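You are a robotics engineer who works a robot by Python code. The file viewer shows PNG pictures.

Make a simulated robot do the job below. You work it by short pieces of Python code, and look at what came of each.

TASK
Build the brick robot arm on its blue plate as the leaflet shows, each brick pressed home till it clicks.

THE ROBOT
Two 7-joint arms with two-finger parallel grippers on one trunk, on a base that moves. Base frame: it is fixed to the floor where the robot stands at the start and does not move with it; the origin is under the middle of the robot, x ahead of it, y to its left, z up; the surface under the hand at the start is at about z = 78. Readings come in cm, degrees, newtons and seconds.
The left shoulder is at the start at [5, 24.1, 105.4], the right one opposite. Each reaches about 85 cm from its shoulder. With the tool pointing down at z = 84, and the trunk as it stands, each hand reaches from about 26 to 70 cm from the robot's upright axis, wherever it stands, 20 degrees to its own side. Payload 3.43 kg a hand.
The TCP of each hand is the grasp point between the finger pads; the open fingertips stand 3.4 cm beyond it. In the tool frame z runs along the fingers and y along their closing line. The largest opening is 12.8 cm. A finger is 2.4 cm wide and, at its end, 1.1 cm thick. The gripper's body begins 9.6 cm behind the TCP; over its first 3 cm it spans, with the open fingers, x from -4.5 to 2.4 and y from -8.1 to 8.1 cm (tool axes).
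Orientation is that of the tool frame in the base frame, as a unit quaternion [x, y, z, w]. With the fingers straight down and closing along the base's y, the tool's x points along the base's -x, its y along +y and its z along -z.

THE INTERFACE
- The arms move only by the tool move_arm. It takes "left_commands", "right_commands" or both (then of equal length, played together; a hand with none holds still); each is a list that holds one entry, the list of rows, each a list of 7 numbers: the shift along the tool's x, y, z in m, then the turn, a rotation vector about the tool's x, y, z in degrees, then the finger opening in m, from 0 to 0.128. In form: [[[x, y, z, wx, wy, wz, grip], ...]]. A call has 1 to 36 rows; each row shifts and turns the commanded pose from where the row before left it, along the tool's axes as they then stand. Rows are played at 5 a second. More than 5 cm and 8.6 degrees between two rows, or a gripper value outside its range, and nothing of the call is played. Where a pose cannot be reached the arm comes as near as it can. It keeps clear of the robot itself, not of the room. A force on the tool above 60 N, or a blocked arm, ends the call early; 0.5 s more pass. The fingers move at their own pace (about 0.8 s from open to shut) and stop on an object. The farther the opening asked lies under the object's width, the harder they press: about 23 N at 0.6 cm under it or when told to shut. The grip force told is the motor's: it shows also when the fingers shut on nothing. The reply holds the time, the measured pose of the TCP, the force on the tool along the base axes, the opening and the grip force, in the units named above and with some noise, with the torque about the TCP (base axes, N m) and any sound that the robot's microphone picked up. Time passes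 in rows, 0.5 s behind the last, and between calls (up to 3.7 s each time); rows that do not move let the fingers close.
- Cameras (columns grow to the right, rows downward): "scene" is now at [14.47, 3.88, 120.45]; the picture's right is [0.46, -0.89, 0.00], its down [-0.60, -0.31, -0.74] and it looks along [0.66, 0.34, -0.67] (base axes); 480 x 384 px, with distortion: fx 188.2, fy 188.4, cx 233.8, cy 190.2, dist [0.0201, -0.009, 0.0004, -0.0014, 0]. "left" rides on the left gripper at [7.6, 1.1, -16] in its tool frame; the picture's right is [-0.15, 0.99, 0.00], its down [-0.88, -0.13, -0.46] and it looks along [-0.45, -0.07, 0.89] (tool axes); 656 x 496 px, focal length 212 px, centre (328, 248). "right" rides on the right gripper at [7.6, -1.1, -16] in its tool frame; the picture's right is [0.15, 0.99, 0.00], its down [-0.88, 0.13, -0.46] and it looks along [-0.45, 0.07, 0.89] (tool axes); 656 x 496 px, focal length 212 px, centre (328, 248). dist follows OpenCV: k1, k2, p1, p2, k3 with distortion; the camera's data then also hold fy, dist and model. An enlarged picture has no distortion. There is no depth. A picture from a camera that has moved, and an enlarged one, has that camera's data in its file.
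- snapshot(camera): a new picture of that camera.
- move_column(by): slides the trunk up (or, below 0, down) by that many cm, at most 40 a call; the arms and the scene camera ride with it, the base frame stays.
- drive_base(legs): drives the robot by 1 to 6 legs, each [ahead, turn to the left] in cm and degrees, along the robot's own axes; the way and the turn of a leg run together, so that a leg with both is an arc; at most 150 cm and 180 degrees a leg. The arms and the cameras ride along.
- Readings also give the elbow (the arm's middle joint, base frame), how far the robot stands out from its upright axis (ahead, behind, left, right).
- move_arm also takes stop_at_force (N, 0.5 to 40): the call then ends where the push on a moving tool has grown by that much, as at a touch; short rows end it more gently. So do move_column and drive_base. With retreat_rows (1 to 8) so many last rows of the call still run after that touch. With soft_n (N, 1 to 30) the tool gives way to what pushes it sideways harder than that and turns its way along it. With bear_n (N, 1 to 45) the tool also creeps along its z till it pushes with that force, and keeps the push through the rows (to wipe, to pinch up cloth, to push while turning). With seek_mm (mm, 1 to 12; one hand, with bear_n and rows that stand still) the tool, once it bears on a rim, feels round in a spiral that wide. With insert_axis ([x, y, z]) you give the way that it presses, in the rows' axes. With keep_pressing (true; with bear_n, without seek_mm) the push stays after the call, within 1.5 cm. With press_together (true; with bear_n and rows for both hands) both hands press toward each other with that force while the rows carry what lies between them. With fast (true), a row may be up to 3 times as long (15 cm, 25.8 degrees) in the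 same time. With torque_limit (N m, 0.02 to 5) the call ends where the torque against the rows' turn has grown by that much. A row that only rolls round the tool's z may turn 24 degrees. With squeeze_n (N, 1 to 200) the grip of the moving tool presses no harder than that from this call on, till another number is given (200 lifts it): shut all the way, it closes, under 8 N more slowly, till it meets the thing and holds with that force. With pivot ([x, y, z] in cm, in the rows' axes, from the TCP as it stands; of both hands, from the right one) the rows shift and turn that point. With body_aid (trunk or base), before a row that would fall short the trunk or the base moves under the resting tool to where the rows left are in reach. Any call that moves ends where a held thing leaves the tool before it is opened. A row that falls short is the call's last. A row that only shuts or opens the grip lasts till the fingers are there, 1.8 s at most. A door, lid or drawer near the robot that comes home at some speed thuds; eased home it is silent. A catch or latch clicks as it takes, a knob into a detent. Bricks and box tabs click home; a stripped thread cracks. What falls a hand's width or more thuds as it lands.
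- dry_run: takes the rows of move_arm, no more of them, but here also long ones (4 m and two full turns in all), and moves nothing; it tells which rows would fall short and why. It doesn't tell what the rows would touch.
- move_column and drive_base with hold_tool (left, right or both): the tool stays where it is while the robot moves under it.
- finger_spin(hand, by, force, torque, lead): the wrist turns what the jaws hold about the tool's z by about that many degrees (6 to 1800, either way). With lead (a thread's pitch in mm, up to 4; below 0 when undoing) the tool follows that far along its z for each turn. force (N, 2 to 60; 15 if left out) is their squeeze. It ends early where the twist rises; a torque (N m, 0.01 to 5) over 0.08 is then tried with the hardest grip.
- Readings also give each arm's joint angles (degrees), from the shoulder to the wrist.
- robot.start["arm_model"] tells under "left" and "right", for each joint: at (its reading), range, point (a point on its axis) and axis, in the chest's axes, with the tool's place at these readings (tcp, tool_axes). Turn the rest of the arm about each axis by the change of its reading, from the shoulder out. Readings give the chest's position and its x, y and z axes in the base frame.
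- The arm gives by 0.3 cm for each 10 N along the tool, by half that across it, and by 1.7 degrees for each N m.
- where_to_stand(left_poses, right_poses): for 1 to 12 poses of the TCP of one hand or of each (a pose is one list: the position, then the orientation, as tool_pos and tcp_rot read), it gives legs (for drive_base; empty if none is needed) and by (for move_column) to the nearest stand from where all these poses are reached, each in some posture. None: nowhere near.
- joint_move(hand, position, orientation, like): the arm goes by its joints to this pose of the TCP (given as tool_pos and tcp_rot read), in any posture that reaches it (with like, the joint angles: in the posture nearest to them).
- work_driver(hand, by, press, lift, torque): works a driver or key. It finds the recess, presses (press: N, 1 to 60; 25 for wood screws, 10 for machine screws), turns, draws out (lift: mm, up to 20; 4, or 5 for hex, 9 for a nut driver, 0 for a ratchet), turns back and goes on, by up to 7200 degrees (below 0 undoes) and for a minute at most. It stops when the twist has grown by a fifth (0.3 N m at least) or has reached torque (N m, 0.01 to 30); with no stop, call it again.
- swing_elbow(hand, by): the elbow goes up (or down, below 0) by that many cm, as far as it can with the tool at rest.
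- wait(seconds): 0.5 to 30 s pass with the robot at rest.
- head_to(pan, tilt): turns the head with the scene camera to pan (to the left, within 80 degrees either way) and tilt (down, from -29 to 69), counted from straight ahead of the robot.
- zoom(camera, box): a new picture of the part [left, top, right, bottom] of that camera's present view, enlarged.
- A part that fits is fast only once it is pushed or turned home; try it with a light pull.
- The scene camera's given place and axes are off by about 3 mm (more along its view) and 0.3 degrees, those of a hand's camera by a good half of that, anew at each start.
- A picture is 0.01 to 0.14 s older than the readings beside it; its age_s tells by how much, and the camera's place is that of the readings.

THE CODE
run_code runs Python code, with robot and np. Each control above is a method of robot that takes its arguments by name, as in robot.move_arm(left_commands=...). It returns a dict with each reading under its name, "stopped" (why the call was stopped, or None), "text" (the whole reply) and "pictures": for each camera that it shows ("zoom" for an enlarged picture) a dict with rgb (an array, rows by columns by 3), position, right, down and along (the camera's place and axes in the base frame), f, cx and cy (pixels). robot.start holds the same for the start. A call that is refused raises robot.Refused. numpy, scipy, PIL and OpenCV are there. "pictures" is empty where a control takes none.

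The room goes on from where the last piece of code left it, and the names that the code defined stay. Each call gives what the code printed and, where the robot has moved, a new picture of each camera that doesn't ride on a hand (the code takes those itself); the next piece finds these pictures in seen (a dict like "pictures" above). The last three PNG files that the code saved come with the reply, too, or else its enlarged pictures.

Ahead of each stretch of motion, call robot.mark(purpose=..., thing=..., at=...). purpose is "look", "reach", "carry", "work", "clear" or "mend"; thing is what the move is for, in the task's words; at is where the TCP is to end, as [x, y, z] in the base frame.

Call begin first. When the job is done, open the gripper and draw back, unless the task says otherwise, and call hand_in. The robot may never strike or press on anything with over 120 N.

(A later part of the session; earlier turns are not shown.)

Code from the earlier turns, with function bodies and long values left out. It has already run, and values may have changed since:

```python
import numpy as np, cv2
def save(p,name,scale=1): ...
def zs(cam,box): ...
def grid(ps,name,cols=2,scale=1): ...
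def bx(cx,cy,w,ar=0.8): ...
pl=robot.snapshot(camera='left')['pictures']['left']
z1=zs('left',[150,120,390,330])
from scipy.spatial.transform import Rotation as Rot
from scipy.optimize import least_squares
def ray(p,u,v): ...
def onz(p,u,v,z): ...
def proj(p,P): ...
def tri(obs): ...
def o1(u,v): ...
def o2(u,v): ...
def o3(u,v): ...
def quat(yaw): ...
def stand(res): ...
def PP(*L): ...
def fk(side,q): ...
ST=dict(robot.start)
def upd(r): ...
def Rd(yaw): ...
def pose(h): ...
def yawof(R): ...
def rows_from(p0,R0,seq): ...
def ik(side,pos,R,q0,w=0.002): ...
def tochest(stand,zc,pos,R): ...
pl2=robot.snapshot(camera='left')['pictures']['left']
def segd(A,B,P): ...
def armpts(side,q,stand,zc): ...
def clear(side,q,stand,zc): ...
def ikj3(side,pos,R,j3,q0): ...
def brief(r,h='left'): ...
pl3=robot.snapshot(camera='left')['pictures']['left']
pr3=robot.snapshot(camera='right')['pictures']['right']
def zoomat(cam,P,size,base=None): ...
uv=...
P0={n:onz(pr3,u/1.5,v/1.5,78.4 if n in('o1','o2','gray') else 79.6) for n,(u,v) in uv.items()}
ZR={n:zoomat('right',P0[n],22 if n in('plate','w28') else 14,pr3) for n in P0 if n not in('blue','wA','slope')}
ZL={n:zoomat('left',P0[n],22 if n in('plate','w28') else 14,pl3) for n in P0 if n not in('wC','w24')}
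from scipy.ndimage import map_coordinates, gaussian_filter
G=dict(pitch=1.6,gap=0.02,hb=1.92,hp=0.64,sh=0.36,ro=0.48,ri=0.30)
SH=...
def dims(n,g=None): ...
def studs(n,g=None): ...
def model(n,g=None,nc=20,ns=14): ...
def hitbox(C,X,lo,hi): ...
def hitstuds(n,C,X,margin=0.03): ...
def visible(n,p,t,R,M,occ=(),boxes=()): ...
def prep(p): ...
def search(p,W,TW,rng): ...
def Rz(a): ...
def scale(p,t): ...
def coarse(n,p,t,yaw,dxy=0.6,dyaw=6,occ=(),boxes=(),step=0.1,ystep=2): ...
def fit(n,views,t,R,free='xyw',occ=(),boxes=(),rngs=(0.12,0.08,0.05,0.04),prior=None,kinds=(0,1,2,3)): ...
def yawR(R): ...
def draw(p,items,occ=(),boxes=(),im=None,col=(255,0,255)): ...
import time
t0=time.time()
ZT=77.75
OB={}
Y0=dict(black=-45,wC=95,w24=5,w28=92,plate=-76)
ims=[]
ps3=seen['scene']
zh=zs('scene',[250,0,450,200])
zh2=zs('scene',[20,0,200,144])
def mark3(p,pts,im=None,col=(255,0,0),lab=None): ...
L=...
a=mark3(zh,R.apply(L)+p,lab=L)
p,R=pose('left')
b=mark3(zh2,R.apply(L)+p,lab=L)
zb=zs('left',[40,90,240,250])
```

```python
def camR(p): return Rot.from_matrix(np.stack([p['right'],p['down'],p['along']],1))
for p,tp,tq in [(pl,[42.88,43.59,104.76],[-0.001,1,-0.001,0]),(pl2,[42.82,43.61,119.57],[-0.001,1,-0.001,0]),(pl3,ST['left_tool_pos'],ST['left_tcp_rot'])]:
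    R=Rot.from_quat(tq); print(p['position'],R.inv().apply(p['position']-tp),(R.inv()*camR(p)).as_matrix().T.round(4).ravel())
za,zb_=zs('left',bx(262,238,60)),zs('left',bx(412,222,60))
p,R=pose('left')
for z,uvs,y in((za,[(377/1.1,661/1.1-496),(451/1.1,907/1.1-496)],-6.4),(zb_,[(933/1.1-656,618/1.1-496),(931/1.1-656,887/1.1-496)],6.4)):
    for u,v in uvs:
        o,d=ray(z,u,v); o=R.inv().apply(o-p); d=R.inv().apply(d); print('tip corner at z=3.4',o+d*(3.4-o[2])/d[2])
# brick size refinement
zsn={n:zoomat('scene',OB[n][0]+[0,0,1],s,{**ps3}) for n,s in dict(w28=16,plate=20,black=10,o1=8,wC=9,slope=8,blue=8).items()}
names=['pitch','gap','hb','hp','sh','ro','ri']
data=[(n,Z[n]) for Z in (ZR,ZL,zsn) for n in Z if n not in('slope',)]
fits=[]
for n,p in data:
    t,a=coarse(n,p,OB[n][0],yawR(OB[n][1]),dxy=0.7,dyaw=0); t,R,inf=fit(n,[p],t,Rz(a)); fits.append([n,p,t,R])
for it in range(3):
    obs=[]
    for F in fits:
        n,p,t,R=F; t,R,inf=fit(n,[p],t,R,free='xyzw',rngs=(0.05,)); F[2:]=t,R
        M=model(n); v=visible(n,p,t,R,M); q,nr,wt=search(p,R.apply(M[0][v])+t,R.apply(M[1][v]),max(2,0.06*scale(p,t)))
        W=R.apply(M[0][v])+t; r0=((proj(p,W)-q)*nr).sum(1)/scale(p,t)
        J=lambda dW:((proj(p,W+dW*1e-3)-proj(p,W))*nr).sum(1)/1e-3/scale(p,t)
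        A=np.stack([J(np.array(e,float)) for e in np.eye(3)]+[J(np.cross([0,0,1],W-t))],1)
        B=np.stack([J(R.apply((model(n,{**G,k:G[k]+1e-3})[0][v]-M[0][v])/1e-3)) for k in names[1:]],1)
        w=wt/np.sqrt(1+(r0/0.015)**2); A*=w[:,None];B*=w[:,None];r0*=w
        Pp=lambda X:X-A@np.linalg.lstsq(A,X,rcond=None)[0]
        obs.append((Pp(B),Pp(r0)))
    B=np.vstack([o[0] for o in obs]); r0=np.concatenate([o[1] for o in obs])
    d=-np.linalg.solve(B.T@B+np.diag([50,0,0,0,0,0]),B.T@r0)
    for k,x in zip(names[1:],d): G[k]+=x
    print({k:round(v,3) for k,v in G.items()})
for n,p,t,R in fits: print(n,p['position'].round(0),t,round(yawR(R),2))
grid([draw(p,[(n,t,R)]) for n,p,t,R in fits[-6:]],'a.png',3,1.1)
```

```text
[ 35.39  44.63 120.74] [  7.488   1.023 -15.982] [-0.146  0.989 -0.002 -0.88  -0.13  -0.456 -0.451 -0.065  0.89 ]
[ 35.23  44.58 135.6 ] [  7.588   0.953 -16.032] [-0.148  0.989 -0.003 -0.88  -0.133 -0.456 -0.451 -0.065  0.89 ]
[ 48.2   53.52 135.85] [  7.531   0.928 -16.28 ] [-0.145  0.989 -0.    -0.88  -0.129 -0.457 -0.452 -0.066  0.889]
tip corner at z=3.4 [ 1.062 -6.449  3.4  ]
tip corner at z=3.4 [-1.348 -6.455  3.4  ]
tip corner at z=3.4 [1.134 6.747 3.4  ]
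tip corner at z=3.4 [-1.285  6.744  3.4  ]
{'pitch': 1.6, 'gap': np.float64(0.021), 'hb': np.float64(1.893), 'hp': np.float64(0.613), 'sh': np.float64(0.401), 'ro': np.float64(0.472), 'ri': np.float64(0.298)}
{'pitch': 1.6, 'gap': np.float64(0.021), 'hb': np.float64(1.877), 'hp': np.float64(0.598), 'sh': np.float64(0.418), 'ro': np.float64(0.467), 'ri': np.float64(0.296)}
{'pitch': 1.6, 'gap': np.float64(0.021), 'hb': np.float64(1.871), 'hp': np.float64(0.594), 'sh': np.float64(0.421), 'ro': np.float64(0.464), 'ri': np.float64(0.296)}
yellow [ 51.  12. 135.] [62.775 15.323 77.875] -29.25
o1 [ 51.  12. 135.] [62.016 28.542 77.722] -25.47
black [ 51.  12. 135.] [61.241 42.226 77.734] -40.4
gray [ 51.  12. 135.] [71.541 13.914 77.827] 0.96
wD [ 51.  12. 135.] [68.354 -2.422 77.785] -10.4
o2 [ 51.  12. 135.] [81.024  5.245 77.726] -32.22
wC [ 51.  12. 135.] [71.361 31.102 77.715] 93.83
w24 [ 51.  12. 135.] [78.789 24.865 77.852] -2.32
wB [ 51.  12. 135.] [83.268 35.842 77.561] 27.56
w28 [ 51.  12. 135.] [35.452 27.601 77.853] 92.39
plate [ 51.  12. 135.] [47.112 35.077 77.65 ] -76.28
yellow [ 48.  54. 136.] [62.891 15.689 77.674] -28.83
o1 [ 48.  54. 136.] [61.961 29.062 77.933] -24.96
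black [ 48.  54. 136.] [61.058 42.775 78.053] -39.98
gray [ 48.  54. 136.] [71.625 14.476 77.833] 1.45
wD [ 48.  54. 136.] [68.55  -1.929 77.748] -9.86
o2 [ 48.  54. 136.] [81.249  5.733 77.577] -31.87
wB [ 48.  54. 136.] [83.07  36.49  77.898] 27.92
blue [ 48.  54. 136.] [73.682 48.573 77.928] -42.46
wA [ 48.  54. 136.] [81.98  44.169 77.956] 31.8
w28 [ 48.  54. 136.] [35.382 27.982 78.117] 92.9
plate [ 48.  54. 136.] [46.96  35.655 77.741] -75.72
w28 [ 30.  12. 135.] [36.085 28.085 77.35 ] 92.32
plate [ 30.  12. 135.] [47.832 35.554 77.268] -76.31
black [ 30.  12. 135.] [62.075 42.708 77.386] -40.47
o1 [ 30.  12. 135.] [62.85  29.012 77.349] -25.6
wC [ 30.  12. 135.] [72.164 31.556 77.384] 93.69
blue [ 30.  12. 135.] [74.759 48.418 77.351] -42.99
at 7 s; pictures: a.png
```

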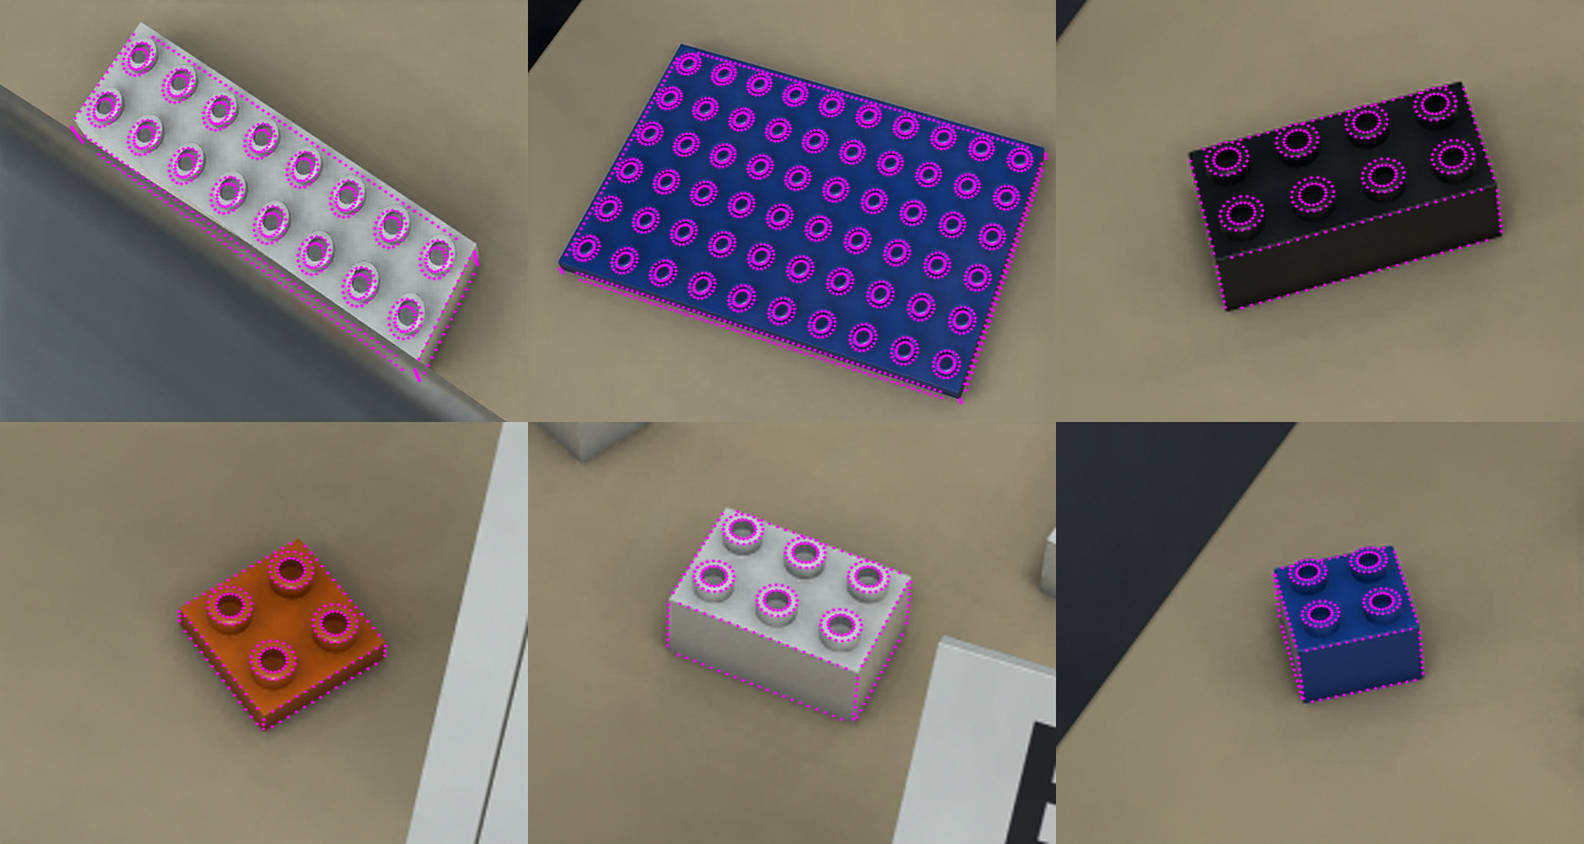

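```python
G.update(hb=1.92,hp=0.64,sh=0.42,ro=0.468,ri=0.297,gap=0.02)
for F in fits:
    n,p,t,R=F
    if p['position'][1]>50: pass
OBL={n:(t.copy(),R) for n,p,t,R in fits if p['position'][1]>50}; OBR={n:(t.copy(),R) for n,p,t,R in fits if abs(p['position'][0]-51)<2 and p['position'][1]<20}
for n in SH:
    L=[D[n] for D in (OBL,OBR) if n in D]
    if len(L)==2: OB[n]=(np.r_[(L[0][0][:2]+L[1][0][:2])/2,ZT],Rz((yawR(L[0][1])+yawR(L[1][1]))/2))
    elif n in OBR: OB[n]=(np.r_[OBR[n][0][:2]+[0,0.27],ZT],Rz(yawR(OBR[n][1])+0.25))
    else: OB[n]=(np.r_[OB[n][0][:2]+[0,-0.27],ZT],Rz(yawR(OB[n][1])-0.25))
    print(n,OB[n][0],round(yawR(OB[n][1]),1))
def curstand(): return (*ST['chest position'][:2],ST['robot x, y, heading'][2]),ST['chest position'][2]
S,zc=curstand()
tgt=np.r_[OB['black'][0][:2],92]; Rt=Rd(yawR(OB['black'][1])-90)
pc,Rc=tochest(S,zc,tgt,Rt); qg,e=ikj3('left',pc,Rc,-105,np.array([75,60,-105,100,80,-70,-90.])); print(qg,e)
q0=np.array(ST['left_joint angles'])
for s in np.linspace(0,1,9):
    q=q0+(qg-q0)*s; W=armpts('left',q,S,zc); print(q.round(0),W[1].round(0),W[3].round(0),round(clear('left',q,S,zc)[0],1))
```

```text
yellow [62.833 15.506 77.75 ] -29.0
o1 [61.989 28.802 77.75 ] -25.2
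o2 [81.137  5.489 77.75 ] -32.0
black [61.149 42.501 77.75 ] -40.2
gray [71.583 14.195 77.75 ] 1.2
wD [68.452 -2.175 77.75 ] -10.1
wA [82.105 43.864 77.75 ] 31.5
wB [83.169 36.166 77.75 ] 27.7
blue [73.756 48.287 77.75 ] -42.7
wC [71.361 31.372 77.75 ] 94.1
w24 [78.789 25.135 77.75 ] -2.1
w28 [35.417 27.792 77.75 ] 92.6
plate [47.036 35.366 77.75 ] -76.0
slope [75.635 39.376 77.75 ] -20.5
[  94.786   57.707 -105.      96.03    91.43   -78.847  -95.338] 1.3877297375171795e-11
[-22. 127.  32.  83. 123. -98.  13.] [ 26.  56. 138.] [ 56.  53. 120.] 36.1
[ -7. 118.  15.  85. 119. -96.  -1.] [ 21.  59. 135.] [ 52.  60. 117.] 38.8
[  8. 109.  -2.  86. 115. -94. -14.] [ 18.  61. 131.] [ 49.  64. 111.] 38.8
[ 22. 101. -20.  88. 111. -91. -28.] [ 17.  62. 126.] [ 48.  64. 105.] 38.8
[ 37.  92. -37.  90. 107. -89. -41.] [ 19.  63. 121.] [50. 61. 99.] 38.8
[ 51.  84. -54.  91. 103. -86. -55.] [ 22.  62. 118.] [52. 56. 94.] 36.1
[ 66.  75. -71.  93.  99. -84. -68.] [ 27.  61. 117.] [56. 50. 92.] 31.3
[ 80.  66. -88.  94.  95. -81. -82.] [ 32.  60. 118.] [59. 45. 91.] 27.3
[  95.   58. -105.   96.   91.  -79.  -95.] [ 36.  58. 121.] [61. 43. 92.] 23.8
at 7 s; pictures: none, as the robot has not moved
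```

```python
VIEWS=[]
def fl(x): return [float(v) for v in x]
robot.mark(purpose='reach',thing='black 2x4 brick',at=fl(np.r_[tgt[:2],81.9]))
r=upd(robot.joint_move(hand='left',position=fl(tgt),orientation=fl(Rt.as_quat()),like=fl(qg))); brief(r)
pa=robot.snapshot(camera='left')['pictures']['left']; save(pa,'a.png',1.5)
p,R=pose('left'); print(pa['position'],R.inv().apply(pa['position']-p),Rt.inv().apply(pa['position']-tgt),(Rt.inv()*camR(pa)).as_matrix().T.round(4).ravel())
```

```text
t 11.0 stopped None | pos [61.17, 42.49, 92.01] yaw -130.35 rot [0.908, 0.42, 0.001, -0.001] F [0.4, -0.4, 0.0] M [-0.01, 0.0, 0.01] w 12.79 gf 0.1
   q [91.1, 58.3, -100.3, 96.1, 89.4, -80.6, -95.6] elbow [35.74, 57.81, 120.56] base [15.42, 7.17, 3.0] chest [15.27, 7.23, 120.55]
[ 66.91  47.54 108.03] [  7.608   1.089 -16.001] [  7.567   1.149 -16.03 ] [-0.149  0.989  0.    -0.881 -0.133 -0.453 -0.448 -0.068  0.891]
at 11 s; pictures: scene, a.png
```

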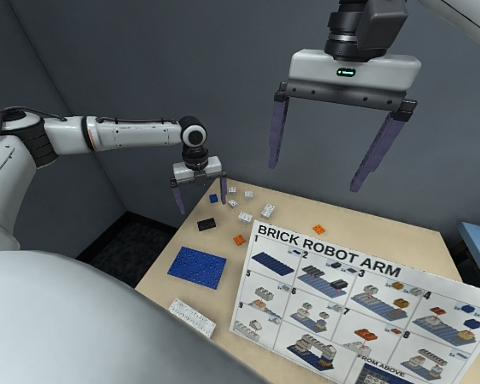

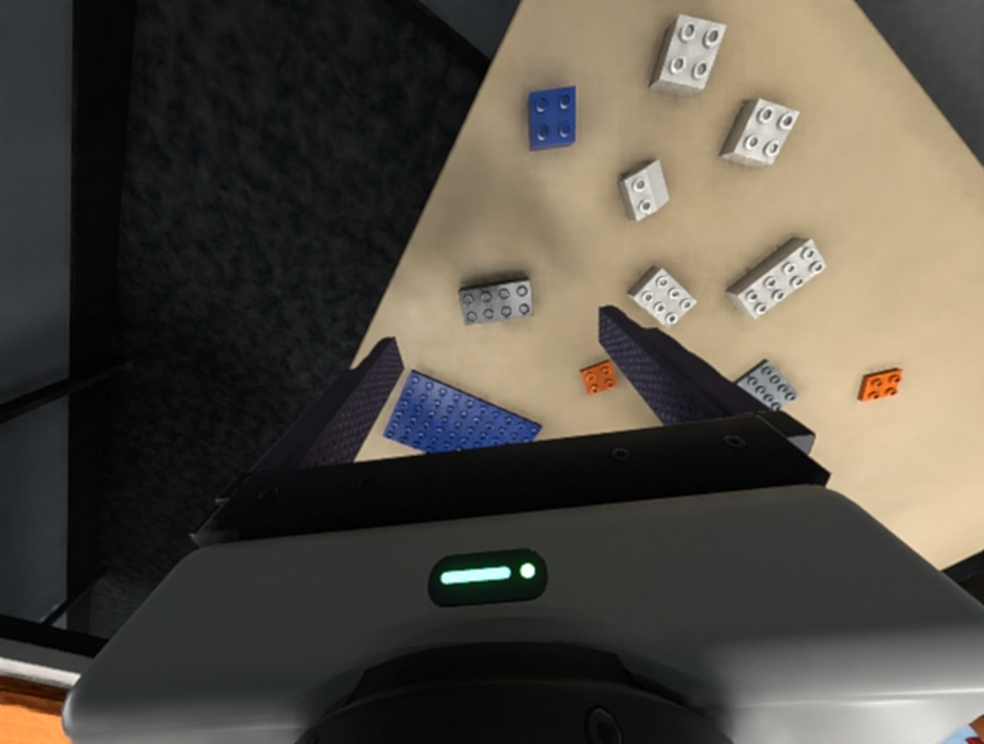

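```python
az=np.radians(8.43); el=np.arcsin(0.4553)
_r=np.array([-np.sin(az),np.cos(az),0]); _a=np.array([-np.cos(az)*np.sin(el),-np.sin(az)*np.sin(el),np.cos(el)])
RM=Rot.from_matrix(np.stack([_r,np.cross(_a,_r),_a],1)); PM=np.array([7.58,1.12,-16.0])
def toolof(p):
    q=p.get('raw',p); R=camR(q)*RM.inv(); return q['position']-R.apply(PM),R
CAL=np.zeros(6)
def corr(p,cal=None,dv=None):
    cal=CAL if cal is None else cal; q=p.get('raw',p); t,R=toolof(q)
    if dv is not None: t=t+dv[:3]; R=Rot.from_rotvec(dv[3:],degrees=True)*R
    Rc=(R*Rot.from_rotvec(cal[3:],degrees=True)*RM).as_matrix()
    o=dict(p); o.update(raw={k:q[k] for k in('position','right','down','along')},position=t+R.apply(PM+cal[:3]),right=Rc[:,0],down=Rc[:,1],along=Rc[:,2]); return o
def fingerboxes(p,w):
    t,R=toolof(p)
    return [(t,R,(-1.4,w/2-0.05,-10),(1.4,w/2+1.4,3.5)),(t,R,(-1.4,-w/2-1.4,-10),(1.4,-w/2+0.05,3.5)),(t,R,(-2.5,-7.5,-14),(2.1,7.5,-9.5))]
BA=[]
def addobs(vid,n,p,w=12.8,dxy=0.5,occ=()):
    p=corr(p); fb=fingerboxes(p,w)
    t,a=coarse(n,p,OB[n][0],yawR(OB[n][1]),dxy=dxy,dyaw=0,boxes=fb,occ=occ,step=0.07); t,R,inf=fit(n,[p],t,Rz(a),boxes=fb,occ=occ,free='xyzw')
    _,P,q,nr,wt=inf['obs'][0]; BA.append(dict(v=vid,n=n,p={k:x for k,x in p.items() if k not in('rgb','im')},P=P,q=q,nr=nr,w=wt))
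    print(vid,n,t,round(yawR(R),2),inf['med'],inf['n']); return draw(p,[(n,t,R)],boxes=fb,occ=occ)
for n in ZL:
    if n!='slope': addobs(1,n,ZL[n])
ims=[]
for n,s in dict(black=11,blue=9,wA=9,wB=9,wC=9,w24=11,o1=8,o2=10,plate=22).items():
    ims.append(addobs(2,n,zoomat('left',OB[n][0]+[0,0,1],s,pa)))
for n in('plate','w28','black','o1'): addobs(0,n,z1)
grid(ims,'a.png',3,0.8)
TIPS=[(za,377/1.1,661/1.1-496,1,-1),(za,451/1.1,907/1.1-496,-1,-1),(zb_,933/1.1-656,618/1.1-496,1,1),(zb_,931/1.1-656,887/1.1-496,-1,1)]
def bundle(sv=0.06,sr=0.06):
    ns=sorted({o['n'] for o in BA}); vs=sorted({o['v'] for o in BA})
    x0=np.r_[CAL,ZT,1.2,6.6,np.concatenate([[*OB[n][0][:2],yawR(OB[n][1])] for n in ns]),np.zeros(6*len(vs))]
    k=9+3*len(ns)
    def f(x):
        out=[]
        for o in BA:
            i=9+3*ns.index(o['n']); j=k+6*vs.index(o['v']); p=corr(o['p'],x[:6],x[j:j+6])
            r=((proj(p,Rz(x[i+2]).apply(o['P'])+[x[i],x[i+1],x[6]])-o['q'])*o['nr']).sum(1)*o['w']/1.5
            out.append(r/(1+r*r)**0.25*np.sqrt(25/len(r)))
        for z,u,v,sx,sy in TIPS:
            t,R=toolof(z); out.append((proj(corr(z,x[:6]),R.apply([sx*x[7],sy*x[8],3.4])+t)[0]-[u,v])/4)
        out+=[x[:3]/0.17,x[3:6]/0.17,[(x[7]-1.2)/0.05],x[k:]/np.tile([sv]*3+[sr]*3,len(vs))]
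        return np.concatenate(out)
    s=least_squares(f,x0); x=s.x; sd=np.sqrt(np.diag(np.linalg.inv(s.jac.T@s.jac)))
    print('cal',x[:6],'+-',sd[:6],'ZT %.3f +- %.3f'%(x[6],sd[6]),'tip',x[7:9]); print(x[k:].reshape(-1,6))
    return x[:6],x[6],{n:(np.array([x[9+3*i],x[10+3*i],x[6]]),Rz(x[11+3*i])) for i,n in enumerate(ns)}
c,zt_,ob=bundle()
for n in ob: print(n,ob[n][0],round(yawR(ob[n][1]),2))
```

```text
1 yellow [62.94  15.566 77.451] -28.82 0.071 264
1 o1 [61.985 29.022 77.796] -24.95 0.066 250
1 black [61.073 42.763 77.947] -39.97 0.083 428
1 gray [71.657 14.423 77.714] 1.44 0.069 811
1 wD [68.583 -2.013 77.621] -9.85 0.07 248
1 o2 [81.306  5.653 77.44 ] -31.84 0.08 237
1 wB [83.101 36.476 77.805] 27.91 0.045 255
1 blue [73.743 48.563 77.757] -42.47 0.04 250
1 wA [82.001 44.164 77.878] 31.8 0.045 258
1 w28 [35.379 27.979 78.065] 92.9 0.081 854
1 plate [46.962 35.675 77.747] -75.73 0.171 2401
2 black [61.519 42.319 77.907] -39.99 0.087 433
2 blue [74.121 48.129 77.975] -42.45 0.075 267
2 wA [82.477 43.732 77.996] 31.88 0.046 258
2 wB [83.546 36.049 78.027] 27.95 0.046 260
2 wC [71.733 31.25  77.95 ] 94.22 0.057 364
2 w24 [79.043 25.202 78.137] -2.03 0.096 319
2 o1 [62.408 28.551 77.804] -25.09 0.064 214
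2 o2 [81.577  5.232 77.759] -32.0 0.081 165
2 plate [47.438 35.175 77.836] -75.84 0.152 1940
0 plate [47.078 35.708 77.851] -75.92 0.37 2599
0 w28 [35.486 27.996 77.867] 92.88 0.277 749
0 black [61.701 42.859 76.99 ] -40.16 0.306 424
0 o1 [62.497 28.952 77.067] -25.24 0.471 227
cal [ 0.04  -0.262 -0.135  0.131 -0.2    0.101] +- [0.04  0.029 0.097 0.041 0.043 0.11 ] ZT 78.034 +- 0.104 tip [1.2   6.556]
[[-0.065  0.009  0.037 -0.031 -0.029 -0.062]
 [ 0.027  0.028 -0.008  0.085  0.06   0.061]
 [ 0.039 -0.037 -0.029  0.001  0.077  0.009]]
black [61.247 42.45  78.034] -40.0
blue [73.861 48.249 78.034] -42.53
gray [71.754 14.174 78.034] 1.35
o1 [62.119 28.739 78.034] -25.1
o2 [81.222  5.613 78.034] -31.89
plate [47.134 35.356 78.034] -75.92
w24 [78.815 25.188 78.034] -1.93
w28 [35.49  27.621 78.034] 92.81
wA [82.199 43.836 78.034] 31.8
wB [83.268 36.148 78.034] 27.9
wC [71.444 31.369 78.034] 94.16
wD [68.638 -2.137 78.034] -9.93
yellow [62.972 15.513 78.034] -28.95
at 11 s; pictures: a.png
```

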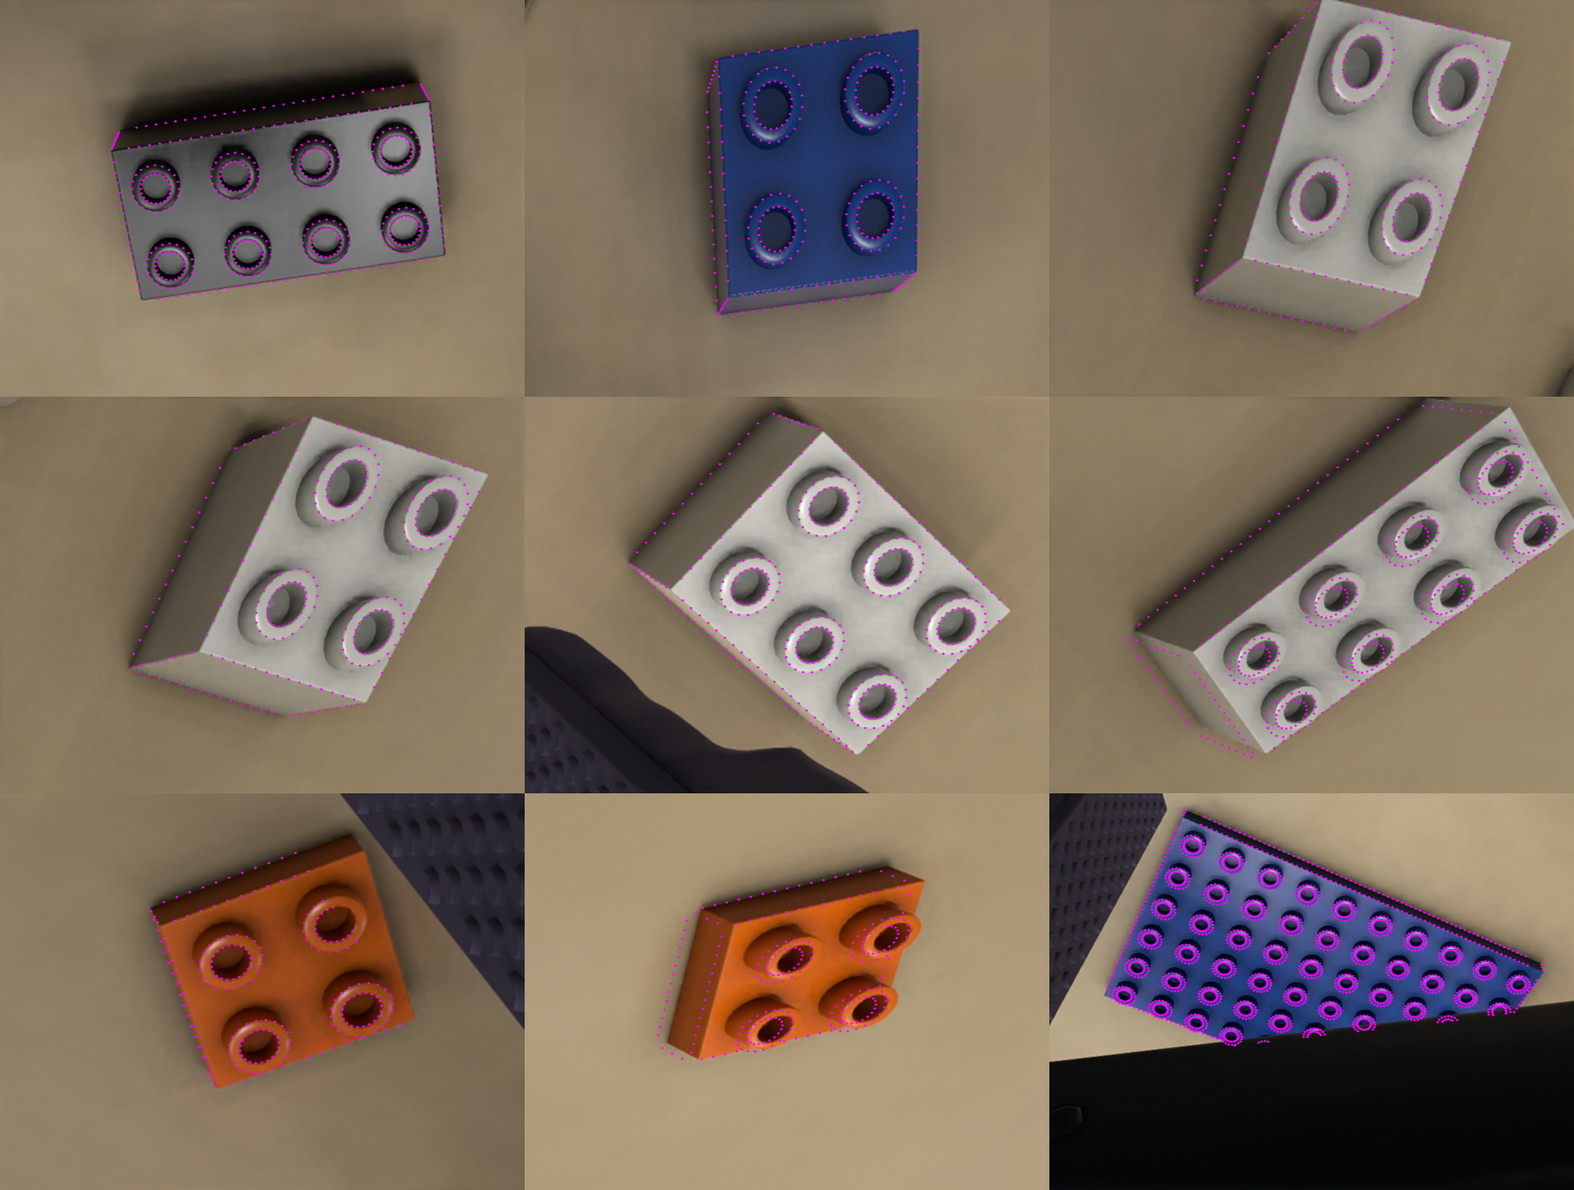

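```python
CAL,ZT=c,zt_; OB.update(ob); OB['slope'][0][2]=ZT
Z2={n:zoomat('left',OB[n][0]+[0,0,1],s,corr(pa)) for n,s in dict(black=11,blue=10,wA=11,wB=10,wC=9,w24=13,o1=8,o2=10,plate=22,slope=9).items()}
def refineG(data,names=('gap','hb','hp','sh','ro','ri')):
    obs=[]
    for n,p in data:
        fb=fingerboxes(p,12.8); t,R,inf=fit(n,[p],*OB[n],free='xyzw',boxes=fb)
        M=model(n); v=visible(n,p,t,R,M,boxes=fb); W=R.apply(M[0][v])+t; q,nr,wt=search(p,W,R.apply(M[1][v]),max(2,0.06*scale(p,t)))
        r0=((proj(p,W)-q)*nr).sum(1)/scale(p,t)
        J=lambda dW:((proj(p,W+dW*1e-3)-proj(p,W))*nr).sum(1)/1e-3/scale(p,t)
        A=np.stack([J(np.array(e,float)) for e in np.eye(3)]+[J(np.cross([0,0,1],W-t))],1)
        B=np.stack([J(R.apply((model(n,{**G,k:G[k]+1e-3})[0][v]-M[0][v])/1e-3)) for k in names],1)
        w=wt/np.sqrt(1+(r0/0.015)**2)*np.sqrt(250/len(r0)); A*=w[:,None];B*=w[:,None];r0*=w
        Pp=lambda X:X-A@np.linalg.lstsq(A,X,rcond=None)[0]
        obs.append((Pp(B),Pp(r0)))
    B=np.vstack([o[0] for o in obs]); r0=np.concatenate([o[1] for o in obs])
    return dict(zip(names,np.array([G[k] for k in names])-np.linalg.solve(B.T@B+np.diag([100]+[0]*(len(names)-1)),B.T@r0)))
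print(refineG([(n,corr(Z2[n])) for n in 'blue wA wB wC w24 o1 o2'.split()]+[(n,corr(ZL[n])) for n in 'gray wD yellow o2 o1'.split()]))
BA.clear(); ims=[]
for n in ZL:
    if n!='slope': addobs(1,n,ZL[n],dxy=0.21)
for n in Z2:
    if n!='slope': ims.append(addobs(2,n,Z2[n],dxy=0.28))
for n in('plate','w28'): addobs(0,n,z1,dxy=0.21)
CAL,ZT,ob=bundle(); OB.update(ob)
p=corr(Z2['slope']); t,a=coarse('slope',p,np.r_[OB['slope'][0][:2],ZT],-20.2,dyaw=0); t,R,inf=fit('slope',[p],t,Rz(a)); OB['slope']=(t,R); ims.append(draw(p,[('slope',t,R)]))
for n in OB: print(n,OB[n][0],round(yawR(OB[n][1]),2))
grid(ims[4:],'a.png',3,0.8)
```

```text
{'gap': np.float64(0.023837195385774952), 'hb': np.float64(1.8841236924647955), 'hp': np.float64(0.6056527232824607), 'sh': np.float64(0.42027779482740546), 'ro': np.float64(0.4610896865187723), 'ri': np.float64(0.2956996403572445)}
1 yellow [63.047 15.171 77.736] -28.98 0.08 264
1 o1 [62.114 28.631 78.07 ] -25.08 0.064 250
1 black [61.23  42.361 78.156] -40.07 0.084 428
1 gray [71.742 14.046 78.084] 1.28 0.071 807
1 wD [68.651 -2.392 77.982] -9.99 0.069 246
1 o2 [81.368  5.261 77.854] -32.01 0.079 236
1 wB [83.209 36.053 78.162] 27.81 0.043 256
1 blue [73.91  48.138 77.997] -42.56 0.048 251
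1 wA [82.13  43.733 78.204] 31.71 0.044 257
1 w28 [35.519 27.639 78.246] 92.77 0.088 854
1 plate [47.113 35.306 77.954] -75.86 0.168 2415
2 black [61.259 42.524 77.837] -40.04 0.075 408
2 blue [73.834 48.28  78.093] -42.54 0.064 267
2 wA [82.184 43.868 78.074] 31.8 0.037 263
2 wB [83.26  36.172 78.078] 27.9 0.05 264
2 wC [71.414 31.415 78.095] 94.12 0.05 367
2 w24 [78.935 25.284 78.17 ] -2.06 0.056 422
2 o1 [62.103 28.774 78.073] -25.09 0.063 241
2 o2 [81.331  5.412 77.985] -31.99 0.07 237
2 plate [47.139 35.382 78.078] -75.91 0.14 1873
0 plate [47.167 35.334 78.064] -75.99 0.363 2520
0 w28 [35.562 27.659 78.083] 92.76 0.267 750
cal [ 0.002 -0.247 -0.1    0.165 -0.143  0.102] +- [0.041 0.029 0.098 0.042 0.045 0.111] ZT 78.005 +- 0.105 tip [1.197 6.542]
[[-0.046  0.017  0.04   0.007  0.029  0.022]
 [ 0.009  0.044 -0.034  0.047 -0.022  0.029]
 [ 0.038 -0.061 -0.005  0.022  0.057 -0.041]]
yellow [62.976 15.47  78.005] -28.98
o1 [62.118 28.706 78.005] -25.08
o2 [81.25   5.538 78.005] -32.01
black [61.27  42.436 78.005] -39.81
gray [71.761 14.12  78.005] 1.32
wD [68.642 -2.213 78.005] -9.94
wA [82.207 43.788 78.005] 31.73
wB [83.269 36.099 78.005] 27.83
blue [73.87  48.211 78.005] -42.57
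wC [71.426 31.334 78.005] 94.07
w24 [78.973 25.147 78.005] -2.07
w28 [35.501 27.615 78.005] 92.8
plate [47.13  35.355 78.005] -75.92
slope [75.704 39.385 78.005] -20.14
at 11 s; pictures: a.png
```

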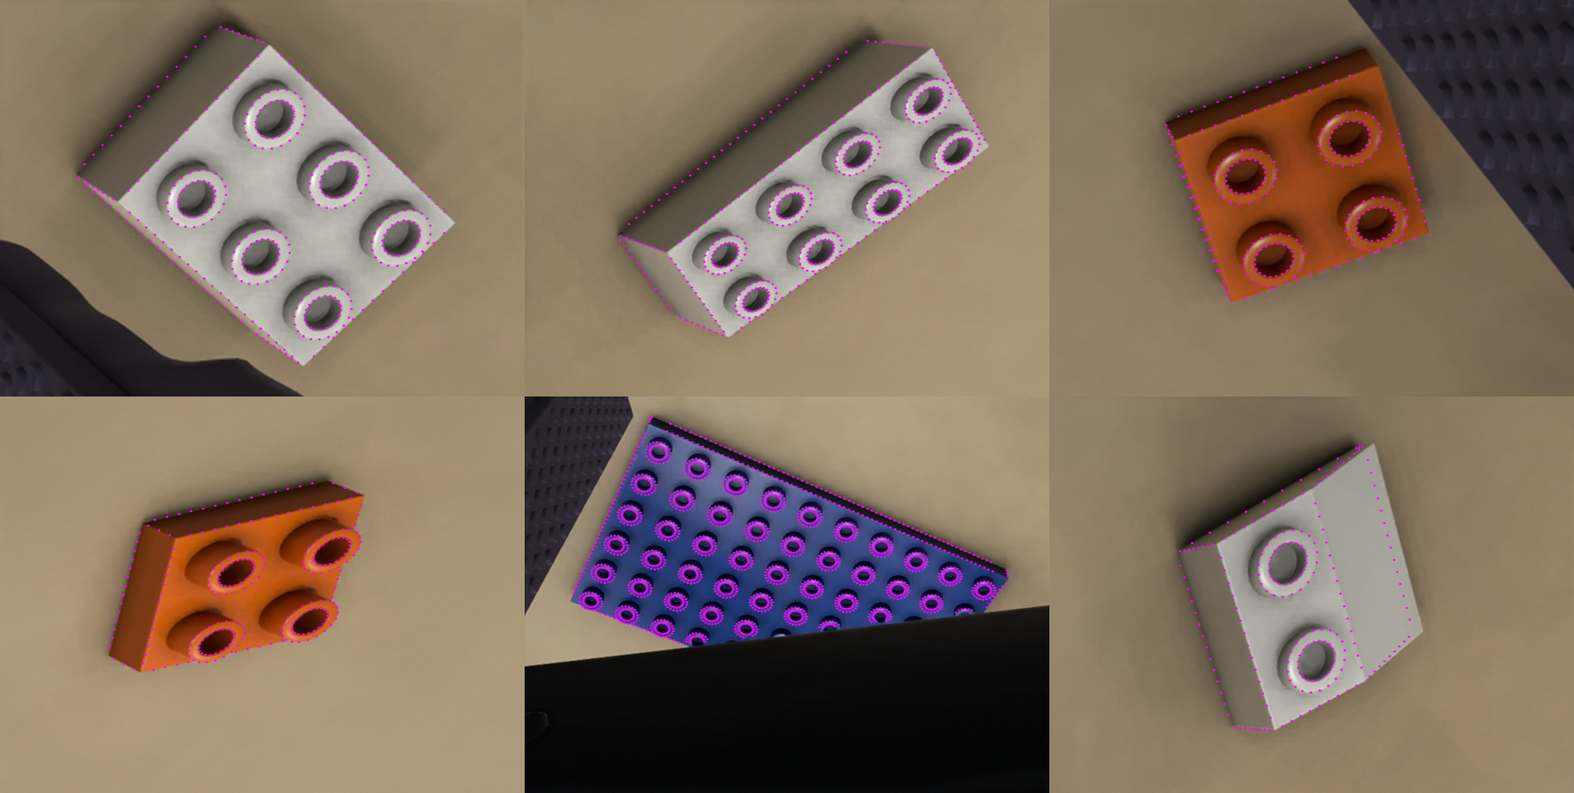

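```python
G.update(hb=1.89,hp=0.61,sh=0.42,ro=0.463,ri=0.296,lip=0.6); ZT=78.0
for n in OB: OB[n][0][2]=ZT+0.015
CMD={'left':[tgt.copy(),Rt,12.8],'right':[*pose('right'),12.8]}
def path(h,wps,vmax=3.2,wmax=6.5,rad=3.0,nmin=3,n=None,start=None):
    """wps: (pos,R,grip cm); rounded corners, eased ends"""
    K=[tuple(start or CMD[h])]+[(np.array(p,float),R,g) for p,R,g in wps]
    R0=K[0][1]; X=[np.r_[K[0][0],0,0,0,K[0][2]]]
    for p,R,g in K[1:]:
        w=(R*R0.inv()).as_rotvec(degrees=True); nw=np.linalg.norm(w)
        if nw>90 and np.linalg.norm(w-360*w/nw-X[-1][3:6])<np.linalg.norm(w-X[-1][3:6]): w=w-360*w/nw
        X.append(np.r_[p,w,g])
    X=np.array(X); D=[X[0]]
    for i in range(1,len(X)-1):
        la,lb=np.linalg.norm(X[i,:3]-X[i-1,:3])+1e-9,np.linalg.norm(X[i+1,:3]-X[i,:3])+1e-9
        A=X[i]+(X[i-1]-X[i])*min(rad/la,0.5); B=X[i]+(X[i+1]-X[i])*min(rad/lb,0.5)
        D+=[(1-s)**2*A+2*s*(1-s)*X[i]+s*s*B for s in np.linspace(0,1,9)]
    D=np.array(D+[X[-1]]); d=np.diff(D,axis=0)
    c=np.r_[0,np.cumsum(np.maximum(np.linalg.norm(d[:,:3],axis=1)/vmax,np.linalg.norm(d[:,3:6],axis=1)/wmax)+1e-9)]
    n=n or int(min(35,max(nmin,np.ceil(c[-1]+2.5))))
    v=np.minimum(1,np.minimum((np.arange(n)+0.8)/2.3,(n-np.arange(n)-0.4)/3.0)); s=np.cumsum(v)/v.sum()*c[-1]
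    Y=np.stack([np.interp(s,c,D[:,k]) for k in range(7)],1)
    return [(y[:3],Rot.from_rotvec(y[3:6],degrees=True)*R0,y[6]) for y in Y]
def run(seq,rseq=None,dry=False,**kw):
    a=dict(left_commands=[rows_from(*CMD['left'][:2],seq)])
    if rseq: a['right_commands']=[rows_from(*CMD['right'][:2],rseq)]
    if dry: return robot.dry_run(**a)['text']
    r=upd(robot.move_arm(**a,**kw)); CMD['left']=list(seq[-1])
    if rseq: CMD['right']=list(rseq[-1])
    brief(r); print('   err vs cmd',np.array(r['left_tool_pos'])-CMD['left'][0],(Rot.from_quat(r['left_tcp_rot'])*CMD['left'][1].inv()).as_rotvec(degrees=True),'clr %.1f'%clear('left',r['left_joint angles'],*curstand())[0])
    return r
gp=np.array([61.26,42.47,82.15]); gR=Rd(-130.0)
rs=path('right',[([53,-15,118.6],Rd(3),12.8)],vmax=3.6)
seq=path('left',[(gp+[0,0,4],gR,8.6),(gp,gR,8.2)],n=len(rs))
print(len(seq),run(seq,rs,dry=True))
robot.mark(purpose='reach',thing='black 2x4 brick',at=fl(gp))
r=run(seq,rs); brief(r,'right')
pa=corr(robot.snapshot(camera='left')['pictures']['left']); t_,R_=toolof(pa); print('tool by pic',t_,yawof(R_))
p=corr(zoomat('left',OB['black'][0]+[0,0,1],12,pa)); fb=fingerboxes(p,8.2)
t,R,inf=fit('black',[p],*OB['black'],boxes=fb,rngs=(0.2,0.12,0.08,0.05)); print(t,yawR(R),inf['med'],'in tool',R_.inv().apply(t-t_))
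t2,R2,inf=fit('black',[p],t,R,boxes=fb,free='xyzw'); print(t2,yawR(R2),inf['med'],'in tool',R_.inv().apply(t2-t_))
grid([draw(p,[('black',t,R)],boxes=fb)],'a.png',1,1.5)
```

```text
11 every row is in reach
t 13.7 stopped None | pos [61.22, 42.35, 82.09] yaw -130.05 rot [0.906, 0.422, -0.001, -0.001] F [0.1, 0.2, 0.3] M [0.04, -0.02, 0.0] w 8.29 gf 0.0
   q [80.5, 54.2, -103.3, 89.6, 84.3, -69.2, -96.0] elbow [36.91, 56.57, 116.68] base [15.42, 7.17, 3.0] chest [15.35, 7.18, 120.58]
   >> left joints allow a turn about the tool's z of: [70.0, -270.0] | right joints allow a turn about the tool's z of: [120.0, -230.0]
   err vs cmd [-0.04 -0.12 -0.06] [ 0.055  0.152 -0.049] clr 23.8
t 13.7 stopped None | pos [52.9, -15.13, 118.57] yaw 2.98 rot [-0.026, 1.0, 0.0, 0.0] F [-0.3, 0.6, -0.3] M [-0.02, -0.01, -0.04] w 12.77 gf 0.1
   q [123.2, 53.9, -88.1, 110.1, 119.5, -109.2, 61.7] elbow [39.48, -39.48, 131.23] base [15.42, 7.17, 3.0] chest [15.35, 7.18, 120.58]
   >> left joints allow a turn about the tool's z of: [70.0, -270.0] | right joints allow a turn about the tool's z of: [120.0, -230.0]
tool by pic [61.376 42.364 82.1  ] -130.06758726225343
[61.265 42.38  78.015] -38.8150729063352 0.161 in tool [-0.045 -0.081  4.086]
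[61.249 42.36  78.069] -40.21405799465047 0.082 in tool [-0.071 -0.08   4.032]
at 14 s; pictures: scene, a.png
```

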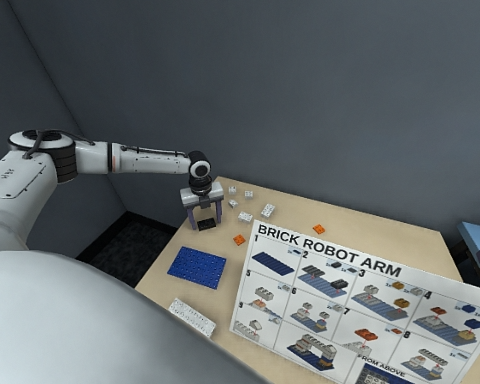

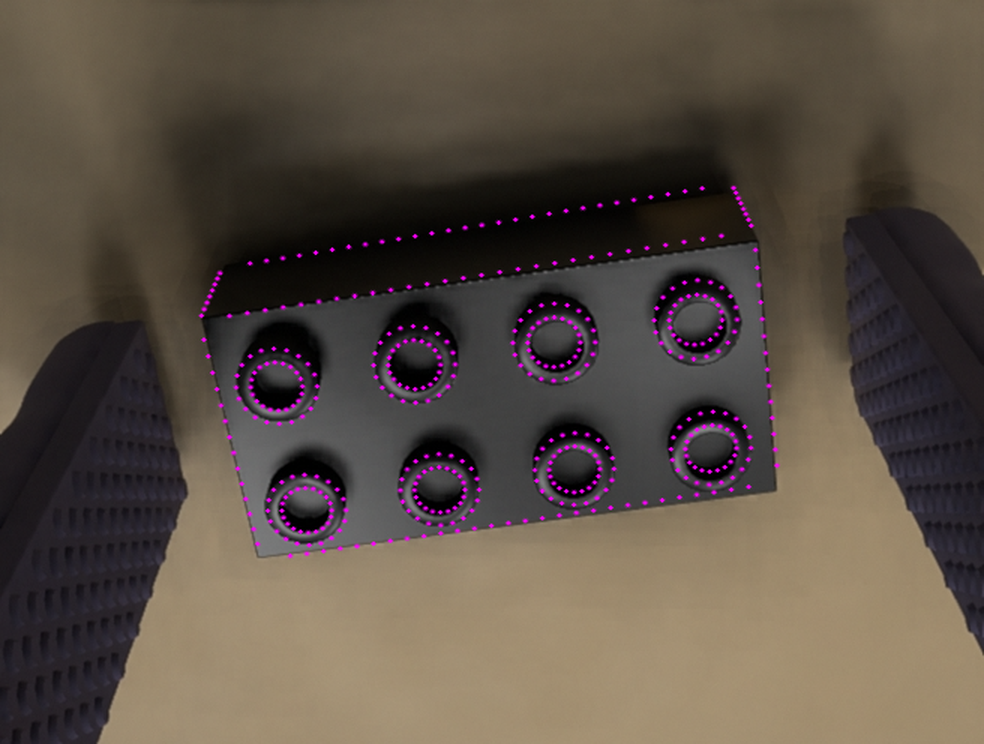

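```python
HB,HP=1.92,0.64
SLOT=dict(gray=(-4.8,0,HP,0),black=(6.4,0,HP,90),w1=(-4.8,0,2*HP,0),yellow=(6.4,0,HP+HB,0),oa=(-4.8,0,2*HP+HB,0),blue=(6.4,0,HP+2*HB,0),wC=(-4.0,0,3*HP+HB,0),
  w2=(-3.2,0,3*HP+2*HB,0),w3=(6.4,0,HP+3*HB,0),ob=(-3.2,0,3*HP+3*HB,0),w28=(1.6,0,HP+4*HB,0),slope=(6.4,0,HP+5*HB,0))
def slot(s,plate=None):
    t,R=plate or OB['plate']; x,y,z,a=SLOT[s]; return t+R.apply([x,y,z]),R*Rz(a)
def shut(): return [(CMD['left'][0],CMD['left'][1],0.0)]
ts,Rs=slot('black'); hv=ts+[0,0,4.135+1.1]; hR=Rd(yawR(OB['plate'][1]))
robot.mark(purpose='reach',thing='black 2x4 brick',at=fl(gp))
r=run(shut())
p_grip=corr(zoomat('left',OB['black'][0]+[0,0,1],12))
robot.mark(purpose='carry',thing='black 2x4 brick',at=fl(hv))
seq=path('left',[(gp+[0,0,6],gR,0),(hv+[0,0,3.5],hR,0),(hv,hR,0)],vmax=2.8); print(len(seq),run(seq,dry=True))
r=run(seq)
pa=corr(robot.snapshot(camera='left')['pictures']['left']); t_,R_=toolof(pa); print('tool by pic',t_,yawof(R_))
p1=corr(zoomat('left',ts+[0,0,2],11,pa)); p2=corr(zoomat('left',OB['plate'][0],21,pa))
grid([p_grip,p1,p2,zoomat('scene',ts+[0,0,2],16)],'a.png',2,1.2)
```

```text
t 14.8 stopped None | pos [61.2, 42.35, 82.09] yaw -130.05 rot [0.906, 0.422, -0.001, -0.001] F [0.4, 0.0, 0.1] M [-0.02, -0.02, -0.02] w 6.24 gf 22.8
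   q [80.4, 54.2, -103.3, 89.6, 84.3, -69.2, -95.9] elbow [36.91, 56.57, 116.68] base [15.42, 7.17, 3.0] chest [15.35, 7.17, 120.58]
   >> left joints allow a turn about the tool's z of: [70.0, -270.0]
   err vs cmd [-0.06 -0.12 -0.06] [ 0.055  0.152 -0.049] clr 23.8
14 every row is in reach
t 18.0 stopped None | pos [48.57, 29.09, 83.75] yaw -75.78 rot [0.614, 0.789, 0.0, -0.001] F [-0.7, -0.8, -0.9] M [-0.02, 0.0, -0.02] w 6.24 gf 22.7
   q [78.7, 52.4, -104.5, 123.4, 70.7, -74.6, -4.2] elbow [37.77, 55.77, 116.25] base [15.42, 7.17, 3.0] chest [15.33, 7.05, 120.54]
   >> left joints allow a turn about the tool's z of: [170.0, -180.0]
   err vs cmd [-0.117 -0.058 -0.14 ] [0.071 0.09  0.138] clr 9.3
tool by pic [48.728 29.122 83.837] -75.71427167176014
at 18 s; pictures: scene, a.png
```

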